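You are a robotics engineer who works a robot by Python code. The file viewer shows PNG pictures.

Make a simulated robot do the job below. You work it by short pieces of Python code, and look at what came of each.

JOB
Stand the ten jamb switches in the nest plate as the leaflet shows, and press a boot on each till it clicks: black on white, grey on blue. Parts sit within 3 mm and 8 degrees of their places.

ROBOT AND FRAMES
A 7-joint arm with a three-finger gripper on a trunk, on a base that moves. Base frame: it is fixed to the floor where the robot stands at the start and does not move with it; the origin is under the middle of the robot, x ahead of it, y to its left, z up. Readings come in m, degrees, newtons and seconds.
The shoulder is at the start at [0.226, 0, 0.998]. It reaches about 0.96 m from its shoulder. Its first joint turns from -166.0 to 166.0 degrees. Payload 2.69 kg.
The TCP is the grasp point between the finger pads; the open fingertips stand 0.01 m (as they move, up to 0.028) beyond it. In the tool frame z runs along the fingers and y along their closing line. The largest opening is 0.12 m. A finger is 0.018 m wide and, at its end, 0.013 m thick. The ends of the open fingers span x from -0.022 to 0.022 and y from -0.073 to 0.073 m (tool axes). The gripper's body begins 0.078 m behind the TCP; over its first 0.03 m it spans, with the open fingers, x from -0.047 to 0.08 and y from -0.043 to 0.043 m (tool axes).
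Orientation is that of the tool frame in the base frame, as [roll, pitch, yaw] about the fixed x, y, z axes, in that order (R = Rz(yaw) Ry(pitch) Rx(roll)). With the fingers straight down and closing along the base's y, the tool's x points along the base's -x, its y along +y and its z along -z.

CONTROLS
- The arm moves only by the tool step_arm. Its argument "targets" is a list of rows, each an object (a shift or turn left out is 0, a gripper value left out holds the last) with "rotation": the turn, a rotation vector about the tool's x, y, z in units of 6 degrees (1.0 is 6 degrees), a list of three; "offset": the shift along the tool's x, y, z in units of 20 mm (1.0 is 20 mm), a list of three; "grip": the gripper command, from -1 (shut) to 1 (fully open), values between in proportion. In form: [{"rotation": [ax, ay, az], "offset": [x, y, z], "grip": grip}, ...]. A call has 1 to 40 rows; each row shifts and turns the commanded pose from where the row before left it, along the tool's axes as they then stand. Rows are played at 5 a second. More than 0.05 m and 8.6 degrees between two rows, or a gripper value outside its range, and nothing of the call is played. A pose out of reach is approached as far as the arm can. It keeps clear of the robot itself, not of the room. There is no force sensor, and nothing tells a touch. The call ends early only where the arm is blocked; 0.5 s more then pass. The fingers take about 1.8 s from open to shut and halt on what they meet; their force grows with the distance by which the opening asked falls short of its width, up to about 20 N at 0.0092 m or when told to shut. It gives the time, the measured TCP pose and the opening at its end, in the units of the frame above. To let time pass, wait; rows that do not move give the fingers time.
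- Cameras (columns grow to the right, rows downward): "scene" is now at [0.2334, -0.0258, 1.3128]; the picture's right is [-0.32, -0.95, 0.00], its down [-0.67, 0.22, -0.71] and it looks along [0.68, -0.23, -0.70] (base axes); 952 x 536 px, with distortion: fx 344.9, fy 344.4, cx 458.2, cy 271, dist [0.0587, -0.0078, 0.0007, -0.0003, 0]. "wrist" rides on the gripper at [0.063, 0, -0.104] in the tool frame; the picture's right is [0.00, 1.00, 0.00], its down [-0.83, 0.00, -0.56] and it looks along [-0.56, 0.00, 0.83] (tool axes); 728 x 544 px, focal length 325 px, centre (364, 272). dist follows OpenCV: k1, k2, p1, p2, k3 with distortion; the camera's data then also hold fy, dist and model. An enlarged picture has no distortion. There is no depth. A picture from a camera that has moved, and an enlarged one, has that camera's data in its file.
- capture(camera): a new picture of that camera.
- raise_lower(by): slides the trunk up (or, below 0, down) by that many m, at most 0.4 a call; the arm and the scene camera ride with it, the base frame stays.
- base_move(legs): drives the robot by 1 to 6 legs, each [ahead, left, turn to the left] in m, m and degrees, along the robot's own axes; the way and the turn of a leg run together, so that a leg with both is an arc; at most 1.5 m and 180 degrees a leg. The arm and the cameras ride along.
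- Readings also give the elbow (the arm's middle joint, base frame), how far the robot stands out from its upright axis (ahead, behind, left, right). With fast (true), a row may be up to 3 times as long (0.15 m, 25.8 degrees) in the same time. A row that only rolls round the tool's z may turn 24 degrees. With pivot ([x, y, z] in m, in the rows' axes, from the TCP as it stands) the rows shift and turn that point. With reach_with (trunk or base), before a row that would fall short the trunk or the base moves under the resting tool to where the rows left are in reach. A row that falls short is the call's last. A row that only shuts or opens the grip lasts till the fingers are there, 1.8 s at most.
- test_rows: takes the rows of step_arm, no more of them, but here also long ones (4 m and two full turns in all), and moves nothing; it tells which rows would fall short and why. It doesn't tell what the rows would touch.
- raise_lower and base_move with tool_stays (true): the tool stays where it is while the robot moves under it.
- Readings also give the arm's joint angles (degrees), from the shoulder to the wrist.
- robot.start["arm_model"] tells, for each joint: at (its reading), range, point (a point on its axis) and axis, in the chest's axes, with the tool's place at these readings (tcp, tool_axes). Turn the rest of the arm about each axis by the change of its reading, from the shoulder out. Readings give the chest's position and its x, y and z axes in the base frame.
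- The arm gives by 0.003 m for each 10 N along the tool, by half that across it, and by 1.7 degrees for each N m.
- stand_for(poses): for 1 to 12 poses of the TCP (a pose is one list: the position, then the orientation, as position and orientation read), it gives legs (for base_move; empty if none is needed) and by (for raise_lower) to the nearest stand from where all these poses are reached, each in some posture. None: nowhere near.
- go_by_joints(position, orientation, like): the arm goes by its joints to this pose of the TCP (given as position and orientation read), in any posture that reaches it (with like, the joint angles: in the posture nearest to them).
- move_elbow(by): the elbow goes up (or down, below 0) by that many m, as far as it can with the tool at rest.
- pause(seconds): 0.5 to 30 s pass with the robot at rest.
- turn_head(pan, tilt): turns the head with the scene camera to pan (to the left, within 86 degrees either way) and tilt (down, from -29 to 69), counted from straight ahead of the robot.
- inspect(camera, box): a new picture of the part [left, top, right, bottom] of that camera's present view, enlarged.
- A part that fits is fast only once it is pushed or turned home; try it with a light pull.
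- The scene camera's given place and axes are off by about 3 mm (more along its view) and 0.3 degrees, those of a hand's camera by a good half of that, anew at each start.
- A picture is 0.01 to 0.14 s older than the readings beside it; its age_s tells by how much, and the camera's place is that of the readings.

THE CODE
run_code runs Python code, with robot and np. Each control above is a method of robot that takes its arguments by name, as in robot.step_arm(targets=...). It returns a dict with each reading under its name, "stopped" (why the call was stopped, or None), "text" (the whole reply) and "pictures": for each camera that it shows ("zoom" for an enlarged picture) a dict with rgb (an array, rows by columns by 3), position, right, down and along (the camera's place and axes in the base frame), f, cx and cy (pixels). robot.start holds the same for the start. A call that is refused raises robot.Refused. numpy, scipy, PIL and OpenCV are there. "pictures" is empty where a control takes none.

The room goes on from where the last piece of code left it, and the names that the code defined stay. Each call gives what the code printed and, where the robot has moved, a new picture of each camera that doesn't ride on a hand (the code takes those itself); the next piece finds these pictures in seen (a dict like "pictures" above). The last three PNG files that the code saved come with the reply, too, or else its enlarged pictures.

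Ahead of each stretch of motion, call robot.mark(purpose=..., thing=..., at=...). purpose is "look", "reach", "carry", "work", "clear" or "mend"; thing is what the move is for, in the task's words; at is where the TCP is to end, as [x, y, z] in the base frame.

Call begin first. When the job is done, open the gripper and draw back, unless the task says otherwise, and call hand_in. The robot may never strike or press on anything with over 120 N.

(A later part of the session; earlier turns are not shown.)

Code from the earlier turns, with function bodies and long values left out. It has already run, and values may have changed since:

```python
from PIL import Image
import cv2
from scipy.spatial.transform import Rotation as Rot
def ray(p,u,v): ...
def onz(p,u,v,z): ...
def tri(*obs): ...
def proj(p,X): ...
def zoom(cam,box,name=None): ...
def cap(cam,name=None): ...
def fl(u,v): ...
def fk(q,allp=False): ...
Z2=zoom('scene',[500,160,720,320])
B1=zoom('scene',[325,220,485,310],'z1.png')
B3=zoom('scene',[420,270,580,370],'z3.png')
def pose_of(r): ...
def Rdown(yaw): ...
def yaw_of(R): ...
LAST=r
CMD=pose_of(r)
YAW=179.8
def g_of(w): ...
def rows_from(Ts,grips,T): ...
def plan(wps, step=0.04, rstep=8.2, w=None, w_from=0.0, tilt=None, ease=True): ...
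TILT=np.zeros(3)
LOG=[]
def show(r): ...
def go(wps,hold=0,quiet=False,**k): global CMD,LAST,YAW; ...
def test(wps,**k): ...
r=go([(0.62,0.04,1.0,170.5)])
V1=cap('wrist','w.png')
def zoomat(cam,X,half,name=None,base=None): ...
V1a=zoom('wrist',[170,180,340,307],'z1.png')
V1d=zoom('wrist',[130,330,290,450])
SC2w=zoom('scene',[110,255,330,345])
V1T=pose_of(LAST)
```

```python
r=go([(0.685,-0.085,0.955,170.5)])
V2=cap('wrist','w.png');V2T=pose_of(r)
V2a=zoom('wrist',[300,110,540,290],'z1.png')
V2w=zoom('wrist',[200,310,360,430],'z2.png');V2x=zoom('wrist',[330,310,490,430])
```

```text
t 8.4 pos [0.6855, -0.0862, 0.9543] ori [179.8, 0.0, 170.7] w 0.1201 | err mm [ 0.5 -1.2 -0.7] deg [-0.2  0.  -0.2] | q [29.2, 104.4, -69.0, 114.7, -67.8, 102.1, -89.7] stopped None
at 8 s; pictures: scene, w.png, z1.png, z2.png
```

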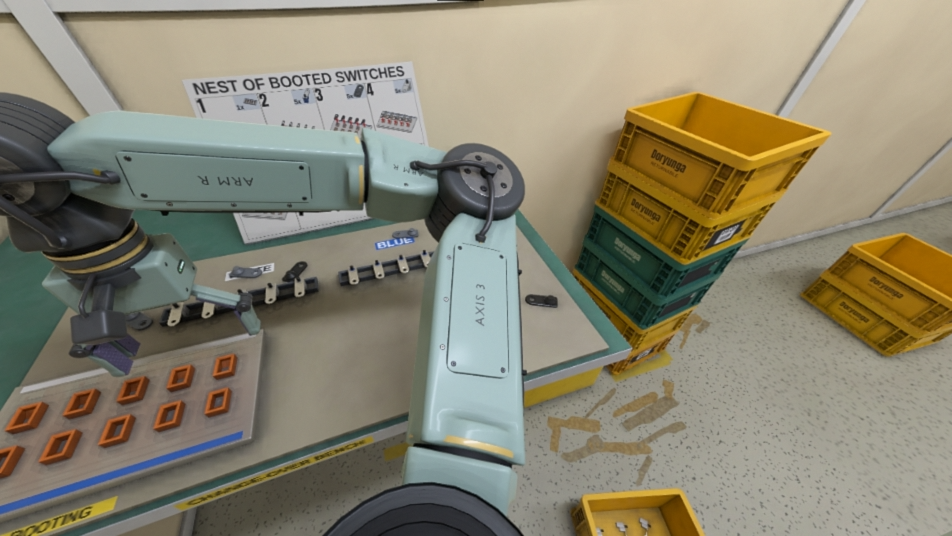

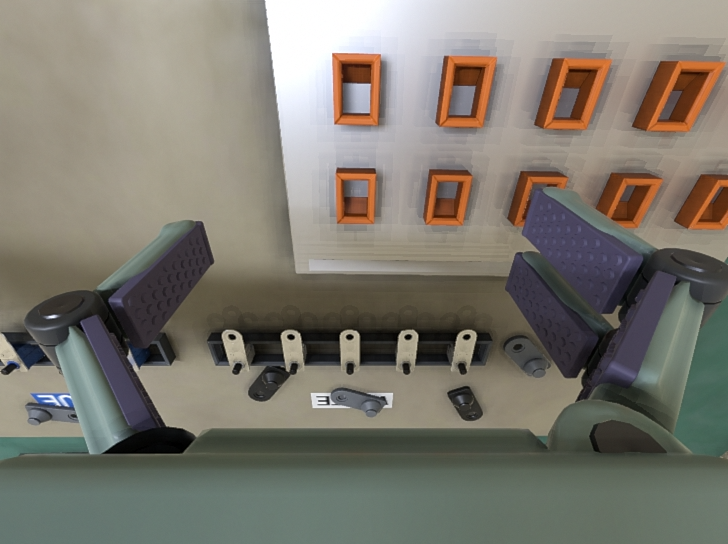

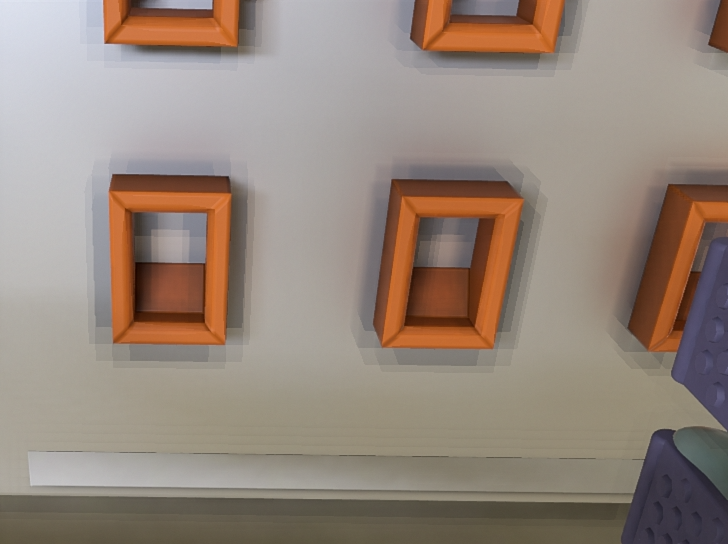

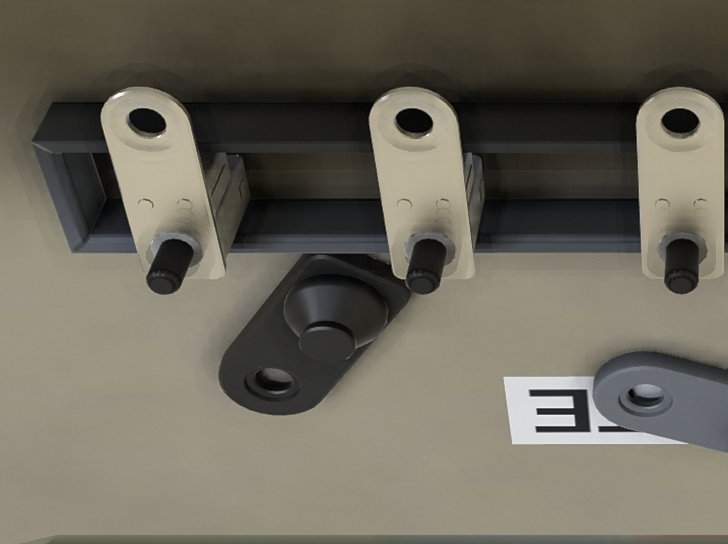

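```python
V2b=zoom('wrist',[320,30,510,150],'z1.png')
V2c=zoom('wrist',[520,30,728,170],'z2.png')
SC3n=zoom('scene',[0,370,160,490],'z3.png')
# top outer corners of blue nests 5 and 4 (rightmost ones)
for a,b in [((370,83),None)]: pass
for n,a,b in [('w4 nearR',(417,361),(403,196)),('w4 nearL',(537,362),(524,199)),('w4 farR',(438,485),(383,347)),('w4 farL',(549,486),(493,348)),('w5 farR',(171,481),(113,343)),('w5 farL',(281,483),(226,345)),('w4 nearL base',(543,331),(509,182)),('w4 nearR base',(430,330),(392,180))]:
    print(n,tri((V1a,*a),(V2a,*b)))
```

```text
w4 nearR (array([ 0.6807, -0.0478,  0.8868]), [0.0005088942374324686, 0.000508894237432261])
w4 nearL (array([ 0.6851, -0.0266,  0.8855]), [0.0005713643016992957, 0.0005713643016993473])
w4 farR (array([ 0.7089, -0.0529,  0.887 ]), [0.0003679800328487094, 0.0003679800328485676])
w4 farL (array([ 0.713 , -0.032 ,  0.8861]), [0.0005057901160369624, 0.0005057901160370053])
w5 farR (array([ 0.6994, -0.1033,  0.8876]), [0.00019273735252164307, 0.0001927373525217455])
w5 farL (array([ 0.7031, -0.0823,  0.8879]), [0.00019927318649834864, 0.00019927318649854821])
w4 nearL base (array([ 0.6845, -0.0268,  0.8759]), [0.0002147442778286737, 0.00021474427782843295])
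w4 nearR base (array([ 0.6809, -0.048 ,  0.8758]), [0.0002891703266815509, 0.00028917032668170344])
at 8 s; pictures: z1.png, z2.png, z3.png
```

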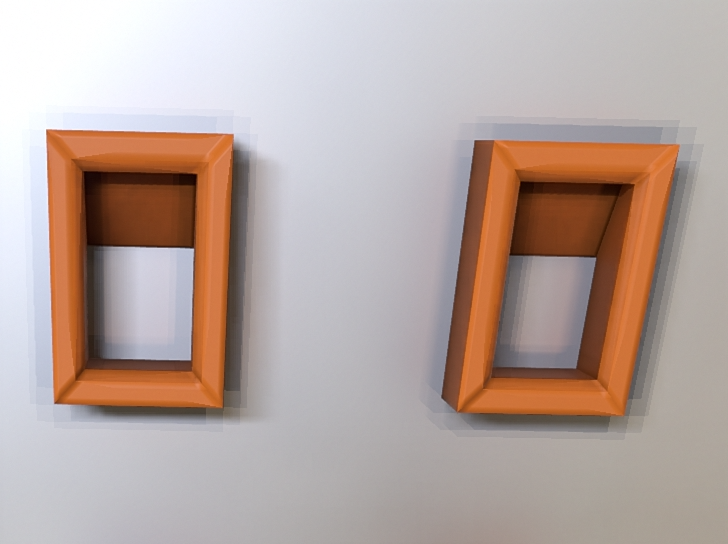

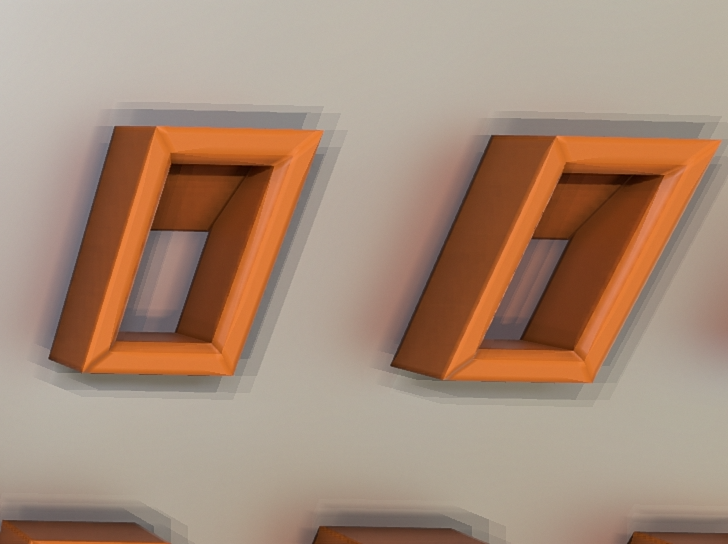

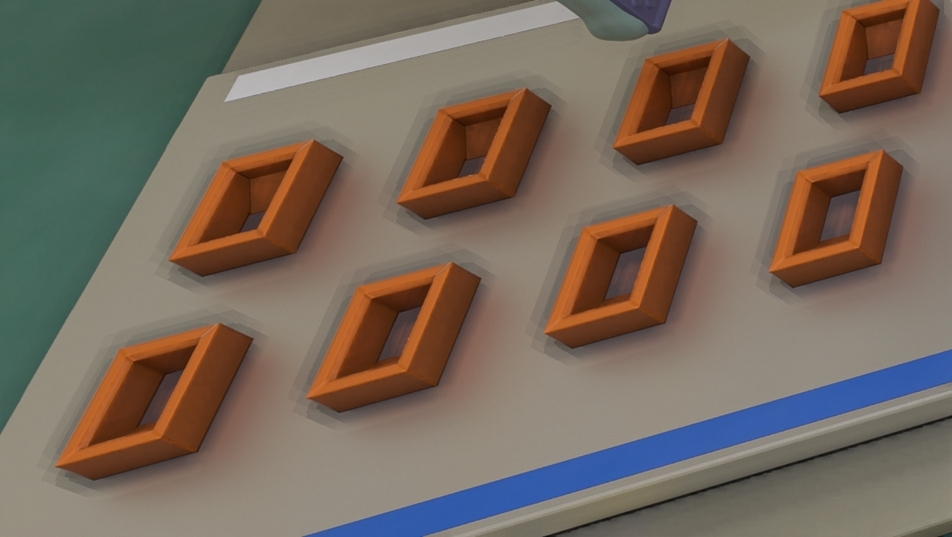

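```python
from scipy.optimize import least_squares
from scipy.ndimage import map_coordinates, gaussian_filter
from scipy.spatial import ConvexHull
# hand-picked top outer corners: (row b/w, col 0..4 from the robot's left, corner sx(+far), sy(+left), u, v)
obs={}
obs['V1a']=[('b',4,-1,-1,49,79),('b',4,-1,1,181,80),('b',4,1,1,221,240),('b',3,-1,-1,369,83),('b',3,-1,1,501,85),('b',3,1,1,518,245),('b',3,1,-1,396,242),('w',3,-1,-1,417,361),('w',3,-1,1,537,362),('w',3,1,-1,438,485),('w',3,1,1,549,486),('w',4,1,-1,171,481),('w',4,1,1,281,483)]
obs['V1b']=[('b',1,-1,-1,230,93),('b',1,-1,1,361,96),('b',1,1,-1,217,250),('b',1,1,1,339,253),('b',0,-1,-1,543,98),('b',0,-1,1,674,100),('b',0,1,-1,510,255),('b',0,1,1,631,257),('w',1,-1,-1,203,365),('w',1,-1,1,322,367),('w',1,1,-1,194,491),('w',1,1,1,304,492),('w',0,-1,-1,481,370),('w',0,-1,1,598,372),('w',0,1,-1,457,494),('w',0,1,1,566,495)]
obs['V2a']=[('w',4,-1,-1,109,192),('w',4,-1,1,231,194),('w',4,1,-1,113,343),('w',4,1,1,226,345),('w',3,-1,-1,403,196),('w',3,-1,1,524,199),('w',3,1,-1,383,347),('w',3,1,1,493,348)]
obs['V2b']=[('b',4,-1,-1,46,129),('b',4,-1,1,233,134),('b',4,1,-1,54,404),('b',4,1,1,223,408),('b',3,-1,-1,494,140),('b',3,-1,1,679,145),('b',3,1,-1,459,412),('b',3,1,1,625,416)]
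obs['V2c']=[('b',2,-1,-1,157,126),('b',2,-1,1,322,130),('b',2,1,-1,85,372),('b',2,1,1,234,376),('b',1,-1,-1,558,136),('b',1,-1,1,721,140),('b',1,1,-1,445,380),('b',1,1,1,592,383)]
obs['SC2n']=[('w',4,1,-1,757,74),('w',4,1,1,677,93),('w',4,-1,1,661,178),('w',4,-1,-1,745,160),('b',4,1,-1,733,236),('b',4,1,1,645,259),('b',4,-1,1,626,358),('b',4,-1,-1,720,335),('b',2,1,-1,291,351),('b',2,1,1,193,377),('b',2,-1,1,155,489),('b',2,-1,-1,257,460),('w',2,1,-1,353,172),('w',2,1,1,264,193),('w',2,-1,1,229,290),('w',2,-1,-1,322,266)]
obs['SC3n']=[('w',0,1,-1,313,140),('w',0,1,1,224,161),('w',0,-1,1,169,261),('w',0,-1,-1,262,236),('b',0,1,-1,219,323),('b',0,1,1,119,349),('b',0,-1,1,55,467),('b',0,-1,-1,160,438)]
obs['S0']=[('w',0,1,1,345,273),('w',0,1,-1,376,270),('w',0,-1,1,334,303),('w',0,-1,-1,367,301),('b',0,1,1,329,332),('b',0,1,-1,363,329),('b',0,-1,1,316,367),('b',0,-1,-1,353,364),('w',3,1,1,581,249),('w',3,1,-1,612,247),('w',3,-1,1,579,277),('w',3,-1,-1,612,275),('b',2,1,1,497,314),('b',2,1,-1,530,311),('b',2,-1,1,492,347),('b',2,-1,-1,528,344)]
def nestpt(g,row,col,sx,sy,dz=0):
    x0,y0,z0,a,pitch,gap,Wd,Lb,Lw=g
    l=np.array([(gap if row=='w' else 0)+sx*(Lw if row=='w' else Lb)/2,-(col-2)*pitch+sy*Wd/2])
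    c,s=np.cos(a),np.sin(a)
    return np.array([x0+c*l[0]-s*l[1],y0+s*l[0]+c*l[1],z0+dz])
def adj(p,dp,dr):
    q=dict(p);R=Rot.from_rotvec(dr).as_matrix()
    q['position']=np.array(p['position'])+dp
    for k in('right','down','along'): q[k]=R@np.array(p[k])
    return q
g0=np.array([0.66,0.01,0.88,np.radians(-10.5),0.052,0.052,0.0215,0.031,0.029])
for grp in (['V1a','V1b'],['V2a','V2b','V2c'],['SC2n','SC3n'],['S0']):
    def res(x):
        g=np.r_[x[:4],0.052,x[4:8]];out=[]
        for k in grp:
            p=adj(globals()[k],np.zeros(3),np.r_[x[8:10],0])
            for o in obs[k]: out+=list(proj(p,nestpt(g,*o[:4]))[0]-o[4:])
        return np.array(out)
    s=least_squares(res,np.r_[g0[:4],g0[5:],0,0]);x=s.x
    print(grp,x[:3],np.degrees(x[3]).round(2),x[4:8]*1e3,'tilt',np.degrees(x[8:]),'rms',np.sqrt(np.mean(s.fun**2)).round(2))
```

```text
['V1a', 'V1b'] [0.6539 0.0213 0.8833] -10.24 [53.4308 21.711  29.2161 29.0019] tilt [0.3536 0.3192] rms 0.97
['V2a', 'V2b', 'V2c'] [0.6528 0.0222 0.8839] -10.2 [53.0187 21.5039 29.2039 28.947 ] tilt [0.3817 0.539 ] rms 0.56
['SC2n', 'SC3n'] [0.6588 0.014  0.8807] -10.2 [53.5217 21.4485 28.916  29.2585] tilt [-0.0429 -0.3117] rms 0.94
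['S0'] [0.6602 0.0179 0.8828] -10.42 [53.3779 20.9316 28.7134 28.2917] tilt [ 0.4741 -0.409 ] rms 0.79
at 8 s; pictures: none, as the robot has not moved
```

```python
r=go([(0.775,-0.298,0.955,170.5)],w=0.034,hold=3)
V3=cap('wrist','w.png');V3T=pose_of(r)
V3a=zoom('wrist',[280,170,450,297],'z1.png')
SC4=cap('scene');SC4a=zoomat('scene',[0.775,-0.298,0.92],80,'z2.png',SC4)
```

```text
t 10.5 pos [0.7755, -0.297, 0.9541] ori [180.0, -0.1, 170.7] w 0.0344 | err mm [ 0.5  1.  -0.9] deg [ 0.   0.1 -0.2] | q [52.0, 107.4, -75.3, 101.7, -69.7, 100.2, -126.5] stopped None
at 11 s; pictures: scene, w.png, z1.png, z2.png
```

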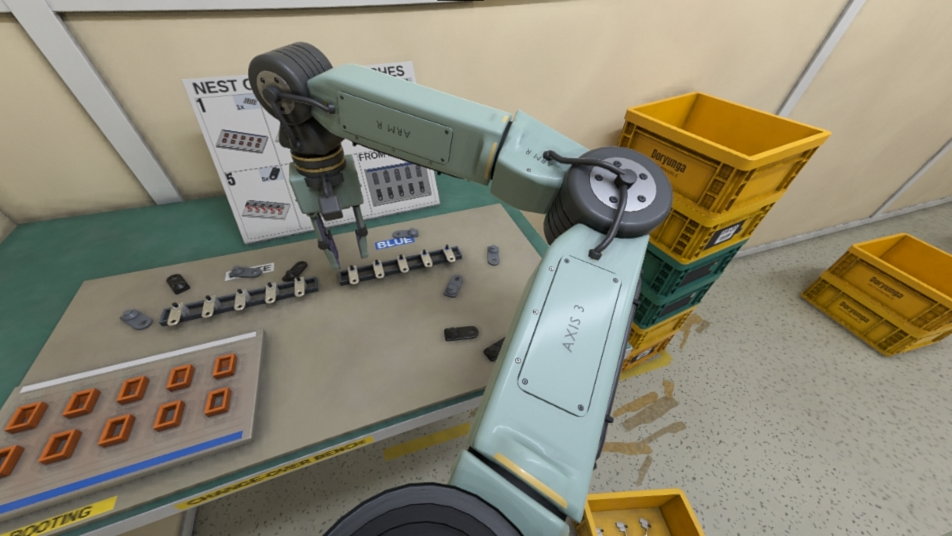

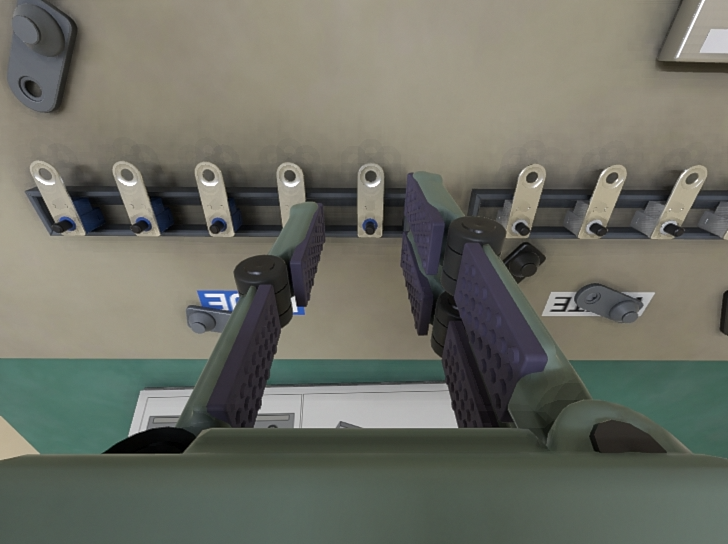

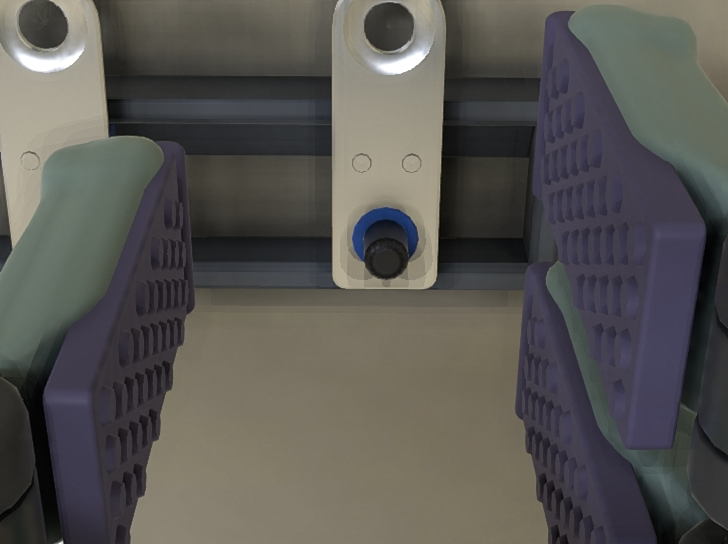

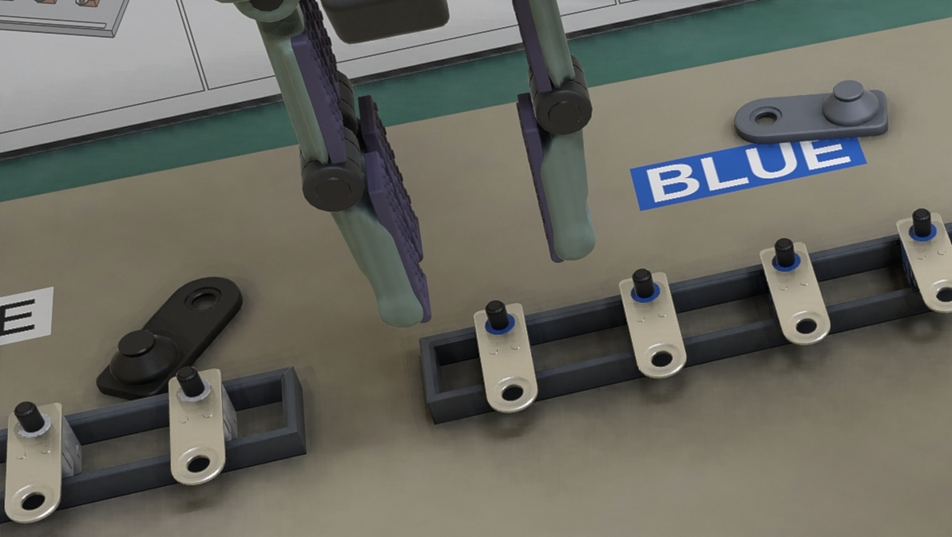

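```python
V3a=zoom('wrist',[290,150,450,270],'z1.png')
V3b=zoom('wrist',[490,145,728,323],'z2.png')
V3c=zoom('wrist',[15,140,255,320],'z3.png')
V3d=zoom('wrist',[600,0,728,96]);V3g=zoom('wrist',[0,0,160,120])
```

```text
at 11 s; pictures: z1.png, z2.png, z3.png
```

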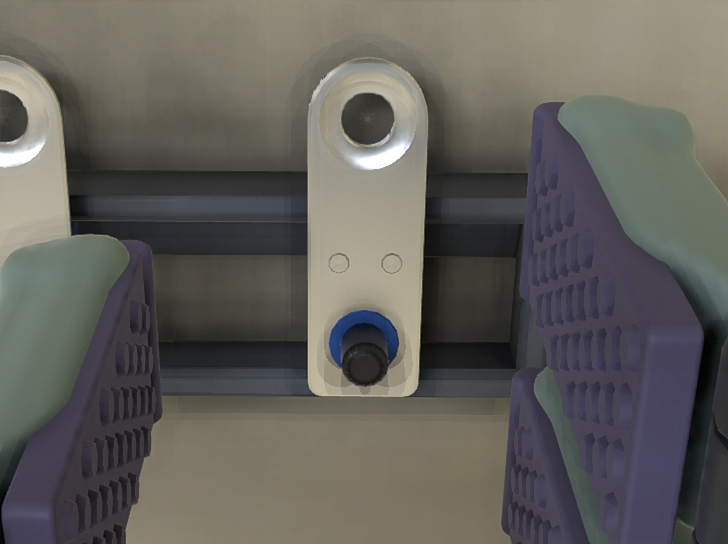

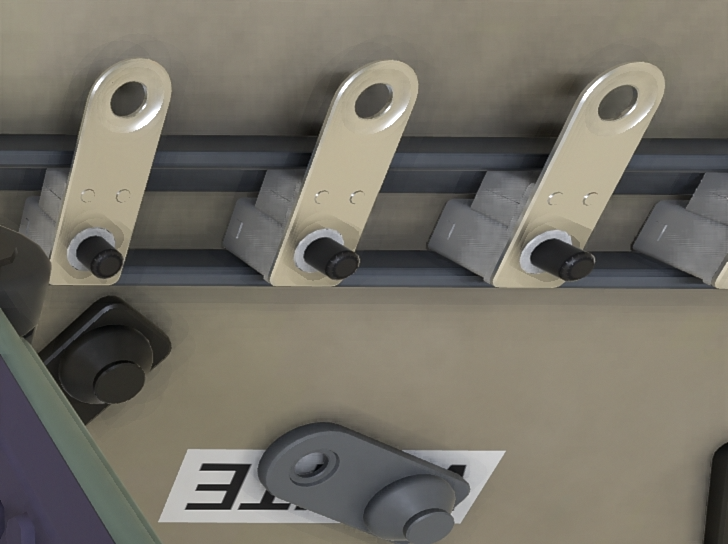

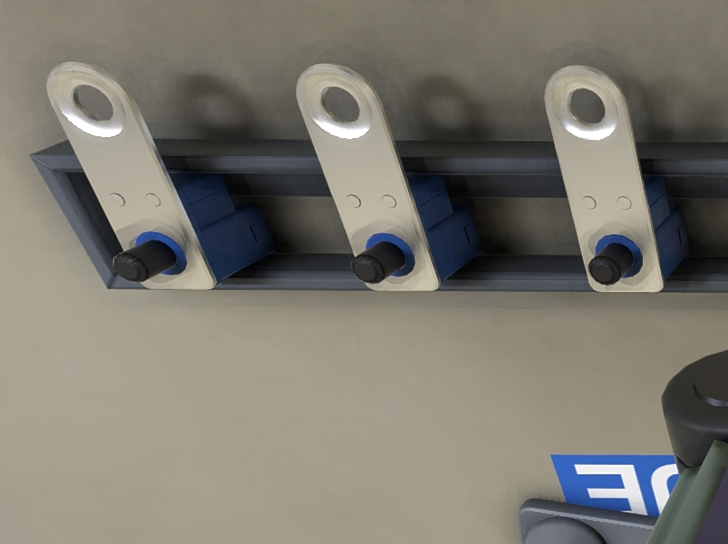

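```python
Image.fromarray(V1d['rgb']).save('z1.png');Image.fromarray(V2x['rgb']).save('z2.png');Image.fromarray(SC2w['rgb']).save('z3.png')
```

```text
at 11 s; pictures: z1.png, z2.png, z3.png
```

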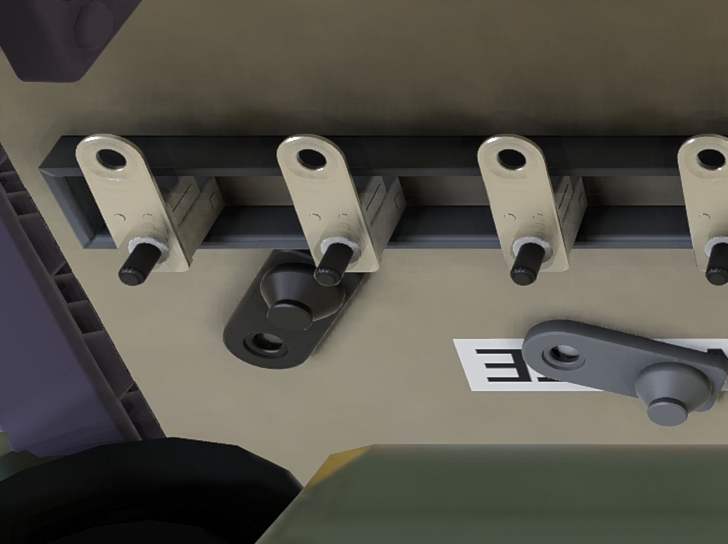

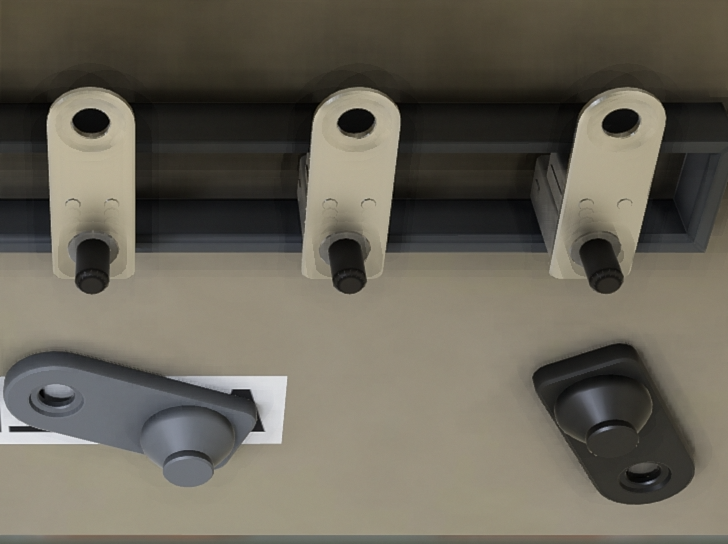

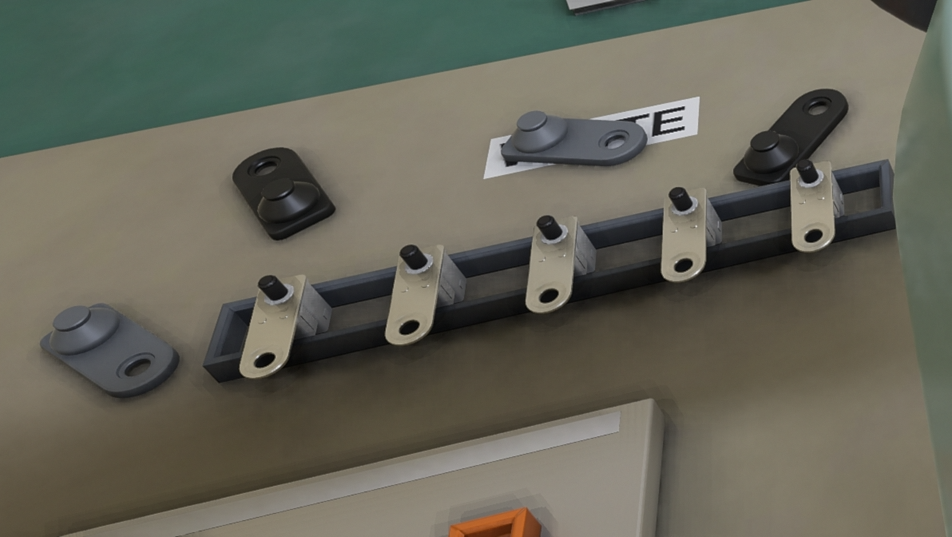

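```python
pts={
'V1d':dict(W4h=(111,158),W4p=(129,278),W3h=(312,159),W3p=(326,278),W2h=(511,159),W2p=(523,278),gw=(667,411),km=(289,317),Lnr=(453,339),Lfr=(471,391)),
'V2w':dict(W4h=(147,121),W4p=(162,284),W3h=(414,121),W3p=(423,284),W2h=(680,121),W2p=(681,284),km=(327,344),Lnr=(503,377),Lfr=(512,444)),
'V2x':dict(W2h=(90,121),W2p=(91,284),W1h=(355,121),W1p=(349,284),W0h=(620,121),W0p=(607,284),gw=(188,470),kl=(612,441),Lnl=(287,376)),
'V3b':dict(W4h=(128,99),W4p=(108,265),W3h=(373,101),W3p=(345,266),W2h=(617,103),W2p=(580,268),gw=(428,528),km=(119,383),Lnr=(187,449),Lfr=(160,522),Lnl=(505,451)),
'SC2w':dict(W0h=(264,360),W0p=(267,281),W1h=(409,327),W1p=(409,250),W2h=(548,296),W2p=(545,221),W3h=(683,265),W3p=(677,192),W4h=(814,236),W4p=(805,164),gw=(531,119),km=(762,141),kl=(277,187),Lnr=(697,133),Lfr=(699,97),Lnl=(484,179)),
'B2':dict(W3h=(326,353),W3p=(318,259),W4h=(494,315),W4p=(483,222),W2p=(148,296),B0h=(812,242),B0p=(795,156),gw=(130,165),km=(431,192),Lnr=(344,184),Lfr=(347,136),Lnl=(69,241)),
'V3a':dict(B0h=(367,118),B0p=(365,366)),
'V3c':dict(B4h=(92,103),B4p=(127,267),B3h=(340,104),B3p=(366,269),B2h=(586,105),B2p=(603,271)),
'B1':dict(B0h=(172,362),B1h=(323,328),B2h=(469,295),B3h=(611,262),B4h=(748,232),B0p=(155,274),B1p=(303,242),B2p=(447,211),B3p=(586,181),B4p=(721,152)),
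'Z2':dict(B2p=(241.5,156),B3p=(308,151),B4p=(373,145)),
}
def cam_axes(p): return np.array([p['right'],p['down'],p['along']]).T
def corr(p,m,n=None):
    # m: mount error in camera axes (3 shift,3 turn); n: extra error in base axes
    A=cam_axes(p);q=adj(p,A@m[:3],A@m[3:])
    if n is not None: q=adj(q,n[:3],n[3:])
    return q
def stop_of(k):
    if k[0]=='V': return k[:2]
    return 'S0' if k in('S0','Z2') else 'S1'
def BA(obs,pts,sig_p=0.0004,sig_r=0.08):
    stops=sorted({stop_of(k) for k in list(obs)+list(pts)})
    cnt={}
    for k in pts:
        for n in pts[k]: cnt.setdefault(n,[]).append((globals()[k],*pts[k][n]))
    names=[n for n in cnt if len({tuple(np.round(c[0]['position'],2)) for c in cnt[n]})>1]
    X0=np.array([tri(*cnt[n])[0] for n in names])
    ns=len(stops)
    def unpack(x): return x[:9],x[9:15],x[15:21],x[21:21+6*ns].reshape(ns,6),x[21+6*ns:].reshape(-1,3)
    def res(x):
        g,mw,ms,N,X=unpack(x);out=[]
        for k in sorted(set(obs)|set(pts)):
            st=stop_of(k);p=corr(globals()[k],mw if k[0]=='V' else ms,N[stops.index(st)])
            if k in obs: out+=list((proj(p,np.array([nestpt(g,*o[:4]) for o in obs[k]]))-np.array([o[4:] for o in obs[k]])).ravel())
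            if k in pts:
                nn=[n for n in pts[k] if n in names]
                out+=list((proj(p,X[[names.index(n) for n in nn]])-np.array([pts[k][n] for n in nn])).ravel())
        out+=list(mw[:3]/0.002)+list(np.degrees(mw[3:])/0.2)+list(ms[:3]/[0.003,0.003,0.005])+list(np.degrees(ms[3:])/0.3)
        for s,n in zip(stops,N):
            if s=='S0': out+=list(n[:3]/[0.005,0.005,0.001])+list(np.degrees(n[3:])/[0.1,0.1,0.4])
            else: out+=list(n[:3]/sig_p)+list(np.degrees(n[3:])/sig_r)
        return np.array(out)
    s=least_squares(res,np.r_[g0,np.zeros(12+6*ns),X0.ravel()],x_scale=1e-3)
    g,mw,ms,N,X=unpack(s.x)
    sd=np.sqrt(np.diag(np.linalg.inv(s.jac.T@s.jac)))
    print('rms',np.sqrt(np.mean(s.fun**2)),'grid',g[:3],np.degrees(g[3]),g[4:]*1e3,'sd',sd[:3]*1e3)
    print('wrist',mw[:3]*1e3,np.degrees(mw[3:]),'sd',sd[9:12]*1e3,np.degrees(sd[12:15]));print('scene',ms[:3]*1e3,np.degrees(ms[3:]))
    for st,n in zip(stops,N): print(st,n[:3]*1e3,np.degrees(n[3:]))
    return g,mw,ms,dict(zip(stops,N)),dict(zip(names,X))
G,MW,MS,NN,XX=BA(obs,pts)
for n in sorted(XX): print(n,XX[n])
```

```text
rms 0.7487797434769139 grid [0.6544 0.0194 0.8838] -10.298202749106006 [51.9399 53.3093 21.5417 29.1579 29.0771] sd [1.804  1.7453 1.8341]
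wrist [-1.7894  0.4842  0.4484] [0.2011 0.138  0.1799] sd [1.6947 1.6872 1.846 ] [0.0857 0.0725 0.0838]
scene [-3.4309  1.7176 -5.9565] [ 0.1805 -0.0266  0.11  ]
S0 [-1.4691  0.0681  0.3783] [-0.0226 -0.0685  0.0444]
S1 [-0.0048  0.0747 -0.0553] [ 0.0216  0.0262 -0.0059]
V1 [-0.0145  0.0917  0.1208] [0.0873 0.0714 0.0172]
V2 [-0.1567 -0.2972  0.0911] [-0.0401 -0.0447 -0.0351]
V3 [ 0.1854  0.1303 -0.2171] [-0.0081 -0.0005  0.0064]
B0h [ 0.7679 -0.2936  0.8779]
B0p [ 0.7963 -0.2983  0.8874]
B2h [ 0.753  -0.3819  0.8776]
B2p [ 0.7812 -0.3868  0.8877]
B3h [ 0.7458 -0.4262  0.8775]
B3p [ 0.7736 -0.4311  0.8876]
B4h [ 0.7384 -0.4706  0.8774]
B4p [ 0.766  -0.4752  0.8877]
Lfr [ 0.9063 -0.1752  0.8597]
Lnl [ 0.8967 -0.0927  0.8592]
Lnr [ 0.8835 -0.1714  0.8592]
W0h [ 0.8112 -0.0285  0.8786]
W0p [ 0.8416 -0.0326  0.8873]
W1h [ 0.8046 -0.0724  0.8779]
W1p [ 0.8342 -0.0771  0.8872]
W2h [ 0.7982 -0.1165  0.8771]
W2p [ 0.8262 -0.1212  0.8876]
W3h [ 0.7908 -0.1607  0.877 ]
W3p [ 0.8186 -0.1655  0.8876]
W4h [ 0.7833 -0.2051  0.877 ]
W4p [ 0.8112 -0.21    0.8876]
gw [ 0.9076 -0.116   0.8717]
kl [ 0.9119 -0.0271  0.8721]
km [ 0.8507 -0.1967  0.8721]
at 11 s; pictures: none, as the robot has not moved
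```

```python
def onplane(p,u,v,P0,n):
    o,d=ray(p,u,v);return o+d*((P0-o)@n)/(d@n)
def in_tool(T,X): return T[:3,:3].T@(X-T[:3,3])
c=corr(V3a,MW)
for y,uv in [(-0.0172,(151,245)),(-0.0172,(161,418)),(0.0172,(534,106)),(0.0172,(522,292)),(0.0172,(513,374)),(0.0172,(503,530))]:
    X=onplane(c,*uv,V3T[:3,3]+V3T[:3,1]*y,V3T[:3,1]);print(uv,in_tool(V3T,X)*1e3)
cs=corr(SC4a,MS)
print('tri tip',[in_tool(V3T,tri((c,*a),(cs,*b))[0])*1e3 for a,b in [((140,241),(557,262)),((545,103),(425,322))]])
# rivets, for the plate height
rv={'W3':dict(V2w=((404,203),(442,203)),V3b=((321,197),(357,197))),'W4':dict(V2w=((146,203),(184,203)),V3b=((88,196),(123,196)))}
for n in rv:
    for j in (0,1): print(n,tri((corr(V2w,MW,NN['V2']),*rv[n]['V2w'][j]),(corr(V3b,MW,NN['V3']),*rv[n]['V3b'][j])))
c=corr(V3a,MW,NN['V3'])
a=np.radians(-9.6);RT=np.array([[np.cos(a),-np.sin(a),0],[np.sin(a),np.cos(a),0],[0,0,1]])
for n,uv in dict(rivR=(339,263),rivL=(392,263),tip=(367,58),sideR=(308,125),sideL=(428,125),sideR2=(308,380),sideL2=(419,380),end=(364,396),collarR=(329,343),collarL=(398,343)).items():
    print(n,RT.T@(onz(c,*uv,0.8795)-XX['B0p'])*1e3)
c=corr(V3c,MW,NN['V3'])
for n,uv in dict(botnear=(256,203),botfar=(274,250),stepnear=(220,176),stepfar=(236,209)).items():
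    for hw in (0.006,0.007): print(n,hw,RT.T@(onplane(c,*uv,XX['B4p']+RT[:,1]*hw,RT[:,1])-XX['B4p'])*1e3)
c=corr(V3b,MW,NN['V3'])
for n,uv in dict(botnear=(448,198),botfar=(427,249),stepnear=(486,171),stepfar=(468,207)).items():
    for hw in (0.006,0.007): print('W',n,hw,RT.T@(onplane(c,*uv,XX['W2p']-RT[:,1]*hw,RT[:,1])-XX['W2p'])*1e3)
c=corr(V2b,MW,NN['V2']);cen=nestpt(G,'b',4,0,0);a=G[3];RN=np.array([[np.cos(a),-np.sin(a),0],[np.sin(a),np.cos(a),0],[0,0,1]])
for uv in [(83,171),(197,174),(85,369),(192,372)]: print('inner',RN.T@(onz(c,*uv,G[2]-0.002)-cen)*1e3)
for n,uv in dict(stepedge=(140,246),floorfar=(140,360)).items():
    for dz in(0.006,0.009,0.011): print(n,RN.T@(onz(c,*uv,G[2]-dz)-cen)*1e3)
print('nest base',tri((corr(V1a,MW,NN['V1']),543,331),(corr(V2a,MW,NN['V2']),509,182)),tri((corr(V1a,MW,NN['V1']),430,330),(corr(V2a,MW,NN['V2']),392,180)))
print('step edge white',tri((corr(V1a,MW,NN['V1']),517,404),(corr(V2a,MW,NN['V2']),471,268)))
```

```text
(151, 245) [ 17.5341 -17.2     11.5884]
(161, 418) [  2.262  -17.2     10.1212]
(534, 106) [20.5596 17.2    39.594 ]
(522, 292) [ 1.978  17.2    37.8443]
(513, 374) [-8.4021 17.2    39.8577]
(503, 530) [-27.3258  17.2     38.1919]
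tri tip [array([ 11.9589, -20.258 ,  26.3299]), array([24.7   , 16.8582, 26.6372])]
W3 (array([ 0.8078, -0.1672,  0.8788]), [5.0285951099692415e-05, 5.028595109969396e-05])
W3 (array([ 0.8088, -0.1606,  0.879 ]), [9.611276712492878e-05, 9.611276712515294e-05])
W4 (array([ 0.8004, -0.2113,  0.8789]), [0.00011669385953263451, 0.00011669385953258724])
W4 (array([ 0.8014, -0.2048,  0.879 ]), [0.0001233585381327427, 0.0001233585381326725])
rivR [-10.6499  -3.3526  -7.9317]
rivL [-10.6982   3.4238  -7.9317]
tip [-36.3961  -0.2803  -7.9317]
sideR [-28.3742  -7.2734  -7.9317]
sideL [-28.482    7.2714  -7.9317]
sideR2 [ 6.0298 -7.3551 -7.9317]
sideL2 [ 5.9278  7.5296 -7.9317]
end [ 8.3825  0.1982 -7.9317]
collarR [ 0.5717 -4.5695 -7.9317]
collarL [ 0.5085  4.5426 -7.9317]
botnear 0.006 [ -1.3875   6.     -28.1514]
botnear 0.007 [ -1.8744   7.     -26.9801]
botfar 0.006 [  9.0286   6.     -27.1421]
botfar 0.007 [  8.48     7.     -25.9768]
stepnear 0.006 [ -9.4738   6.     -22.6029]
stepnear 0.007 [ -9.9127   7.     -21.4644]
stepfar 0.006 [ -2.331   6.    -22.631]
stepfar 0.007 [ -2.8123   7.     -21.4924]
W botnear 0.006 [ -2.1483  -6.     -28.6228]
W botnear 0.007 [ -2.6064  -7.     -27.5117]
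W botfar 0.006 [  9.2342  -6.     -27.5109]
W botfar 0.007 [  8.7123  -7.     -26.406 ]
W stepnear 0.006 [-10.3237  -6.     -23.0757]
W stepnear 0.007 [-10.736   -7.     -21.9956]
W stepfar 0.006 [ -2.5324  -6.     -22.9483]
W stepfar 0.007 [ -2.9883  -7.     -21.869 ]
inner [-10.6127  -6.7765  -2.    ]
inner [-10.5776   6.744   -2.    ]
inner [10.7396 -6.9111 -2.    ]
inner [10.8308  6.7941 -2.    ]
stepedge [-2.7961 -0.0196 -6.    ]
stepedge [-2.6134 -0.0578 -9.    ]
stepedge [ -2.4915  -0.0832 -11.    ]
floorfar [10.0933  0.0705 -6.    ]
floorfar [10.4915  0.0339 -9.    ]
floorfar [ 10.757    0.0094 -11.    ]
nest base (array([ 0.6851, -0.0279,  0.8734]), [5.742505414378281e-05, 5.742505414365489e-05]) (array([ 0.6814, -0.0493,  0.873 ]), [5.107858598518108e-05, 5.107858598546356e-05])
step edge white (array([ 0.6987, -0.0361,  0.8773]), [0.0005519964025648037, 0.0005519964025648518])
at 11 s; pictures: none, as the robot has not moved
```

```python
F1=zoom('wrist',[270,190,390,280],'z1.png');F2=zoom('wrist',[350,165,500,277],'z2.png')
c=corr(V3a,MW,NN['V3'])
for n,v in dict(a=172,b=196,c=222,d=255,e=342,f=369,g=397).items():
    print(n,[np.round((RT.T@(onz(c,250,v,z)-XX['B0p']))[0]*1e3,1) for z in (0.8593,0.864,0.866,0.868)])
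```

```text
a [np.float64(-15.5), np.float64(-17.1), np.float64(-17.8), np.float64(-18.5)]
b [np.float64(-12.1), np.float64(-13.8), np.float64(-14.5), np.float64(-15.3)]
c [np.float64(-8.3), np.float64(-10.1), np.float64(-10.9), np.float64(-11.7)]
d [np.float64(-3.4), np.float64(-5.3), np.float64(-6.2), np.float64(-7.0)]
e [np.float64(10.1), np.float64(7.9), np.float64(6.9), np.float64(6.0)]
f [np.float64(14.5), np.float64(12.2), np.float64(11.2), np.float64(10.2)]
g [np.float64(19.2), np.float64(16.7), np.float64(15.7), np.float64(14.6)]
at 11 s; pictures: z1.png, z2.png
```

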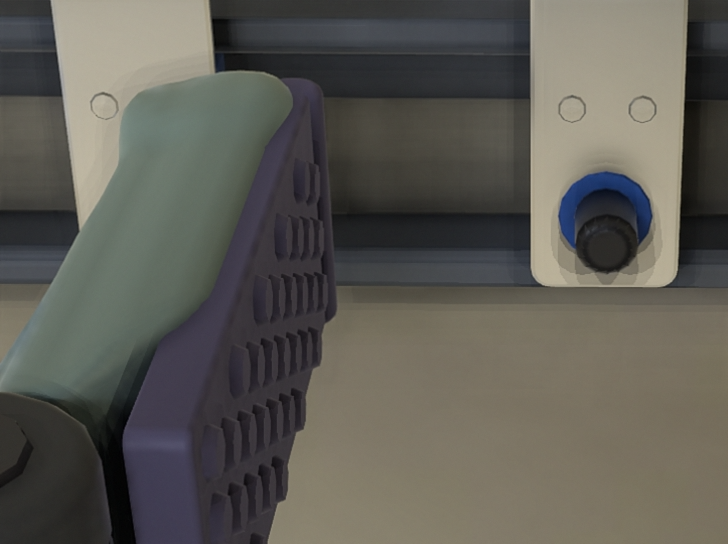

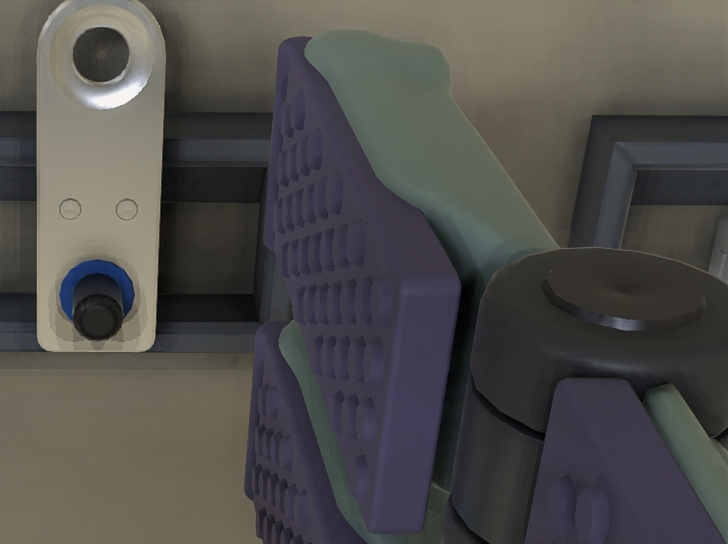

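```python
fo=[(F1,0,1,-1,323,86),(F1,0,-1,-1,336,319),(F2,1,1,1,279,43),(F2,1,-1,1,266,249),(F2,-1,1,1,256,330),(F2,-1,-1,1,245,496)]
def fres(x,w=0.0344,sp=None):
    m=np.r_[x[:3],MW[3:]];out=[]
    for p,k,s,sy,u,v in fo:
        X=V3T[:3,3]+V3T[:3,:3]@np.array([k*x[5]+s*x[4],sy*w/2,x[3]])
        out+=list(proj(corr(p,m),X)[0]-(u,v))
    A=V3T[:3,:3].T@cam_axes(F1)
    out.append((A@x[:3])[2]/0.0001)
    return np.array(out)
s=least_squares(fres,[0,0,0,0.026,0.0085,0.013],x_scale=1e-3);print(s.x*1e3,s.fun.round(1))
A=V3T[:3,:3].T@cam_axes(F1);print('shift in tool axes',A@s.x[:3]*1e3,'BA shift in tool axes',A@MW[:3]*1e3, 'cam nominal in tool',in_tool(V3T,F1['position'])*1e3);print(A)
```

```text
[ 0.0438  2.712   1.8184 25.5144  9.0556 12.9744] [-1.6  2.   1.7  0.2  0.8 -0.6 -2.1 -0.8  1.7 -1.6 -0.3  0.2 -0. ]
shift in tool axes [-3.265  0.058 -0.   ] BA shift in tool axes [-0.6594 -1.7866  0.1015] cam nominal in tool [  64.2159   -0.657  -103.2881]
[[ 0.0043 -0.8306 -0.5569]
 [ 1.      0.004   0.0018]
 [ 0.0007 -0.557   0.8306]]
at 11 s; pictures: none, as the robot has not moved
```

```python
for (C,pos,ori,w,q),V,T in zip(LOG,(V1a,V2a,V3a),(V1T,V2T,V3T)):
    A0=np.array([[0,-0.8306,-0.5569],[1,0,0],[0,-0.5569,0.8306]])
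    print('vs reading',in_tool(T,V['position'])*1e3,Rot.from_matrix(T[:3,:3].T@cam_axes(V)@A0.T).as_rotvec(degrees=True),' vs cmd',in_tool(C,V['position'])*1e3,Rot.from_matrix(C[:3,:3].T@cam_axes(V)@A0.T).as_rotvec(degrees=True))
    ch=np.eye(4);ch[:3,:3]=np.array(LAST['chest axes']).T;ch[:3,3]=LAST['chest position'];Tq=ch@fk(np.array(q));print('   fk-cmd',(Tq[:3,3]-C[:3,3])*1e3,Rot.from_matrix(C[:3,:3].T@Tq[:3,:3]).as_rotvec(degrees=True))
for i in range(3):
    r=robot.capture(camera='wrist');print(r['pictures']['wrist']['position'],r.get('position'),r.get('orientation'))
print(r['text'])
```

```text
vs reading [  62.4551    0.2774 -101.1997] [ 0.0609 -0.0713 -0.2198]  vs cmd [  63.1283   -1.4389 -102.3   ] [-0.0392 -0.0714 -0.3197]
   fk-cmd [-1.3648  0.9075  0.1911] [-0.0404 -0.0292 -0.1815]
vs reading [  63.8203    0.2444 -102.9998] [ 0.043   0.0972 -0.2379]  vs cmd [  63.1283   -1.4389 -102.3   ] [-0.1569  0.0971 -0.438 ]
   fk-cmd [-0.792   0.5206 -0.4557] [-0.1082 -0.1041 -0.2177]
vs reading [  64.2159   -0.657  -103.2881] [ 0.0423  0.0003 -0.2463]  vs cmd [  63.7047    0.1883 -102.5   ] [ 0.0423  0.1002 -0.4463]
   fk-cmd [-0.2573  2.4221  0.3613] [ 0.0423 -0.0026 -0.2251]
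[ 0.7122 -0.2873  1.0575] None None
[ 0.7122 -0.2873  1.0575] None None
[ 0.7122 -0.2873  1.0575] None None
taken
at 11 s; pictures: none, as the robot has not moved
```

```python
A0=np.array([[0,-0.8306,-0.5569],[1,0,0],[0,-0.5569,0.8306]]);A0=Rot.from_matrix(A0).as_matrix()
A_given=Rot.from_rotvec([0.048,0.008,-0.235],degrees=True).as_matrix()@A0
C_given=np.array([0.0635,-0.00005,-0.1025]);C_true=np.array([0.06095,-0.0006,-0.1033])
def hand(p):
    R=Rot.from_matrix(cam_axes(p)@A_given.T).as_matrix();T=np.eye(4);T[:3,:3]=R;T[:3,3]=np.array(p['position'])-R@C_given;return T
shift_cam=A_given.T@(C_true-C_given)
def BA(obs,pts,sig_p=0.0003,sig_r=0.06):
    stops=sorted({stop_of(k) for k in list(obs)+list(pts)})
    cnt={}
    for k in pts:
        for n in pts[k]: cnt.setdefault(n,[]).append((globals()[k],*pts[k][n]))
    names=[n for n in cnt if len({tuple(np.round(c[0]['position'],2)) for c in cnt[n]})>1]
    X0=np.array([tri(*cnt[n])[0] for n in names]);ns=len(stops)
    def unpack(x): return x[:9],x[9:15],x[15:21],x[21:21+6*ns].reshape(ns,6),x[21+6*ns:].reshape(-1,3)
    def res(x):
        g,mw,ms,N,X=unpack(x);out=[]
        for k in sorted(set(obs)|set(pts)):
            st=stop_of(k);p=corr(globals()[k],mw if k[0]=='V' else ms,N[stops.index(st)])
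            if k in obs: out+=list((proj(p,np.array([nestpt(g,*o[:4]) for o in obs[k]]))-np.array([o[4:] for o in obs[k]])).ravel())
            if k in pts:
                nn=[n for n in pts[k] if n in names]
                out+=list((proj(p,X[[names.index(n) for n in nn]])-np.array([pts[k][n] for n in nn])).ravel())
        out+=list((mw[:3]-shift_cam)/0.00005)+list(np.degrees(mw[3:])/0.2)+list(ms[:3]/[0.003,0.003,0.005])+list(np.degrees(ms[3:])/0.3)
        for s,n in zip(stops,N):
            if s=='S0': out+=list(n[:3]/[0.005,0.005,0.001])+list(np.degrees(n[3:])/[0.1,0.1,0.4])
            else: out+=list(n[:3]/sig_p)+list(np.degrees(n[3:])/sig_r)
        return np.array(out)
    s=least_squares(res,np.r_[g0,np.zeros(12+6*ns),X0.ravel()],x_scale=1e-3)
    g,mw,ms,N,X=unpack(s.x)
    print('rms',np.sqrt(np.mean(s.fun**2)),'grid',g[:3],np.degrees(g[3]),g[4:]*1e3)
    print('wrist',mw[:3]*1e3,np.degrees(mw[3:]));print('scene',ms[:3]*1e3,np.degrees(ms[3:]))
    for st,n in zip(stops,N): print(st,n[:3]*1e3,np.degrees(n[3:]))
    return g,mw,ms,dict(zip(stops,N)),dict(zip(names,X))
G,MW,MS,NN,XX=BA(obs,pts)
for n in ('B0p','B0h','B4p','W0p','W4p','Lnr','gw'): print(n,XX[n])
# ---- edge fitter
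def circ(cx,cy,z,r,a0=0,a1=360,n=24):
    a=np.radians(np.linspace(a0,a1,n,endpoint=(a1-a0)%360!=0));P=np.c_[cx+r*np.cos(a),cy+r*np.sin(a),np.full(n,z)];T=np.c_[-np.sin(a),np.cos(a),np.zeros(n)];return P,T
def seg(a,b,n):
    a=np.array(a,float);b=np.array(b,float);t=np.linspace(0,1,n)[:,None];return a+(b-a)*t,np.tile((b-a)/np.linalg.norm(b-a),(n,1))
def cat(L): return np.vstack([l[0] for l in L]),np.vstack([l[1] for l in L])
def mkT(x):  # x,y,z,yaw,roll,pitch (deg)
    T=np.eye(4);T[:3,3]=x[:3];T[:3,:3]=Rot.from_euler('xyz',[x[4],x[5],x[3]],degrees=True).as_matrix();return T
def tf(T,P): return P@T[:3,:3].T+T[:3,3]
def prep(p):
    if '_im' not in p: p['_im']=gaussian_filter(np.log(p['rgb'].astype(float)+25),(0.9,0.9,0))
    return p['_im']
def find_edges(p,Pw,Tw,rad):
    im=prep(p);uv=proj(p,Pw);t=proj(p,Pw+Tw*1e-4)-uv;t/=np.linalg.norm(t,axis=1)[:,None];n=np.c_[-t[:,1],t[:,0]]
    s=np.arange(-rad-1,rad+1.01,0.5);prof=0
    for k in(-2,0,2):
        xy=uv[:,None]+n[:,None]*s[None,:,None]+t[:,None]*k
        prof=prof+np.stack([map_coordinates(im[...,c],[xy[...,1]-0.5*0,xy[...,0]-0.5*0],order=1,mode='nearest') for c in range(3)],-1)/3
    g=np.linalg.norm(prof[:,4:]-prof[:,:-4],axis=2);ss=s[2:-2]
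    sc=np.minimum(g,0.25)+0.15*g; sc=sc*np.exp(-0.5*(ss/(rad*1.0))**2)[None]
    i=np.clip(sc.argmax(1),1,len(ss)-2);r=np.arange(len(i));a,b,c=g[r,i-1],g[r,i],g[r,i+1]
    d=ss[i]+np.clip(0.25*(a-c)/np.minimum(a-2*b+c,-1e-6),-0.5,0.5)
    H,W=im.shape[:2];ok=(b>0.03)&(uv[:,0]>3)&(uv[:,0]<W-3)&(uv[:,1]>3)&(uv[:,1]<H-3)
    return uv+n*d[:,None],n,ok
def efit(views,model,x0,sig,rads=(14,8,5,3,3),mask=None):
    # model(x)->(P,T) in base frame; sig: prior sd (0 = fixed)
    x0=np.array(x0,float);sig=np.array(sig,float);fr=sig>0;x=x0.copy()
    for rad in rads:
        P,T=model(x);E=[]
        for p in views:
            e,n,ok=find_edges(p,P,T,rad)
            if mask is not None: ok&=mask(p,P)
            E.append((e,n,ok))
        def res(y):
            xx=x0.copy();xx[fr]=x0[fr]+y*sig[fr];P,_=model(xx)
            d=np.concatenate([((proj(p,P)-e)*n).sum(1)[ok] for p,(e,n,ok) in zip(views,E)]);c=max(rad/3,1.0)
            return np.r_[np.sign(d)*c*np.sqrt(np.log1p((d/c)**2))*0.6,y]
        s=least_squares(res,(x-x0)[fr]/sig[fr]);x=x0.copy();x[fr]+=s.x*sig[fr]
    P,_=model(x);d=np.concatenate([((proj(p,P)-e)*n).sum(1)[ok] for p,(e,n,ok) in zip(views,E)])
    return x,(int((abs(d)<1.2).sum()),len(P)*len(views))
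def overlay(p,Ps,name,cols=((255,0,0),(0,255,0),(0,255,255),(255,255,0))):
    im=np.ascontiguousarray(p['rgb'].copy())
    for j,P in enumerate(Ps):
        for u,v in proj(p,P):
            if abs(u)<5000 and abs(v)<5000: cv2.circle(im,(int(round(u*16)),int(round(v*16))),20,cols[j%len(cols)],-1,cv2.LINE_AA,4)
    if name: Image.fromarray(im).save(name)
    return im
SD=np.array([7.4,8.2,28.8,3.2,-1.3,4.5,0.5,2.9,7.6])  # mm: half width, square end, hole x, hole r, hole z, collar r, z, plunger r, z
def sw_local(d=None,view='tab'):
    hw,e,hx,hr,hz,cr,cz,pr,pz=(SD if d is None else d)
    L=[seg((-hx,hw,0),(e-2.5,hw,0),16),seg((-hx,-hw,0),(e-2.5,-hw,0),16),circ(-hx,0,0,hw,95,265,14),circ(-hx,0,hz,hr,0,360,20),seg((e,-5,0),(e,-3.6,0),2),seg((e,3.6,0),(e,5,0),2)]
    if view=='tab': L+=[circ(0,0,cz,cr,75,285,16),circ(0,0,pz,pr,-80,80,10)]
    else: L+=[circ(0,0,cz,cr,-105,105,16),circ(0,0,pz,pr,100,260,10)]
    P,T=cat(L);return P*1e-3,T
def sw_model(x,d=None,view='tab'):
    P,T=sw_local(d,view);M=mkT(x);return tf(M,P),T@M[:3,:3].T
ZP=XX['B0p'][2]-0.0086
vs=[corr(V1d,MW,NN['V1']),corr(V2w,MW,NN['V2']),corr(V3b,MW,NN['V3'])]
x,q=efit(vs,lambda x:sw_model(x[:6],x[6:]),np.r_[XX['W3p'][:2],ZP,-9.6,0,0,SD],[.001,.001,.001,2,0,0]+[0.5]*9,rads=(6,4,3,3));print(x,q)
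for v,n in zip(vs[1:],('z1.png','z2.png')): overlay(v,[sw_model(x[:6],x[6:])[0]],n)
c=corr(V3a,MW,NN['V3'])
xb,q=efit([c],lambda y:sw_model(y[:6],y[6:]),np.r_[XX['B0p'][:2],x[2],-9.6,0,0,x[6:]],[.001,.001,0,2,0,0]+[0.2]*9,rads=(6,4,3,3));print(xb,q)
overlay(c,[sw_model(xb[:6],xb[6:])[0]],'z3.png');
```

```text
rms 0.7543496168233331 grid [0.6565 0.0203 0.8847] -10.307649319959179 [51.9363 53.3124 21.5407 29.1579 29.0802]
wrist [-0.5626  2.5612  0.7546] [0.1955 0.1333 0.1931]
scene [-5.2473  0.3104 -5.6062] [ 0.1844 -0.0213  0.1234]
S0 [-1.1779 -0.2567  0.428 ] [-0.0298 -0.0741  0.0458]
S1 [ 0.0145  0.0543 -0.0264] [ 0.0152  0.016  -0.0038]
V1 [-0.0084  0.1287  0.0512] [0.0777 0.0593 0.0187]
V2 [-0.1324 -0.2817  0.0945] [-0.0487 -0.0449 -0.0314]
V3 [ 0.1305  0.0996 -0.1577] [-0.0067 -0.0001  0.005 ]
B0p [ 0.7983 -0.2975  0.8884]
B0h [ 0.7699 -0.2927  0.8788]
B4p [ 0.7679 -0.4743  0.8887]
W0p [ 0.8437 -0.0318  0.8882]
W4p [ 0.8133 -0.2091  0.8886]
Lnr [ 0.8855 -0.1705  0.8602]
gw [ 0.9096 -0.1151  0.8727]
[  0.8211  -0.1649   0.8793 -10.0292   0.       0.       7.4921   8.5549  28.8191   3.1532  -1.2022   4.501    1.0375   2.9559   8.6302] (182, 288)
[ 0.7986 -0.2975  0.8793 -9.5223  0.      0.      7.4474  8.6287 28.8627  3.194  -1.1558  4.5131  1.1219  2.8102  8.5282] (93, 96)
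at 11 s; pictures: z1.png, z2.png, z3.png
```

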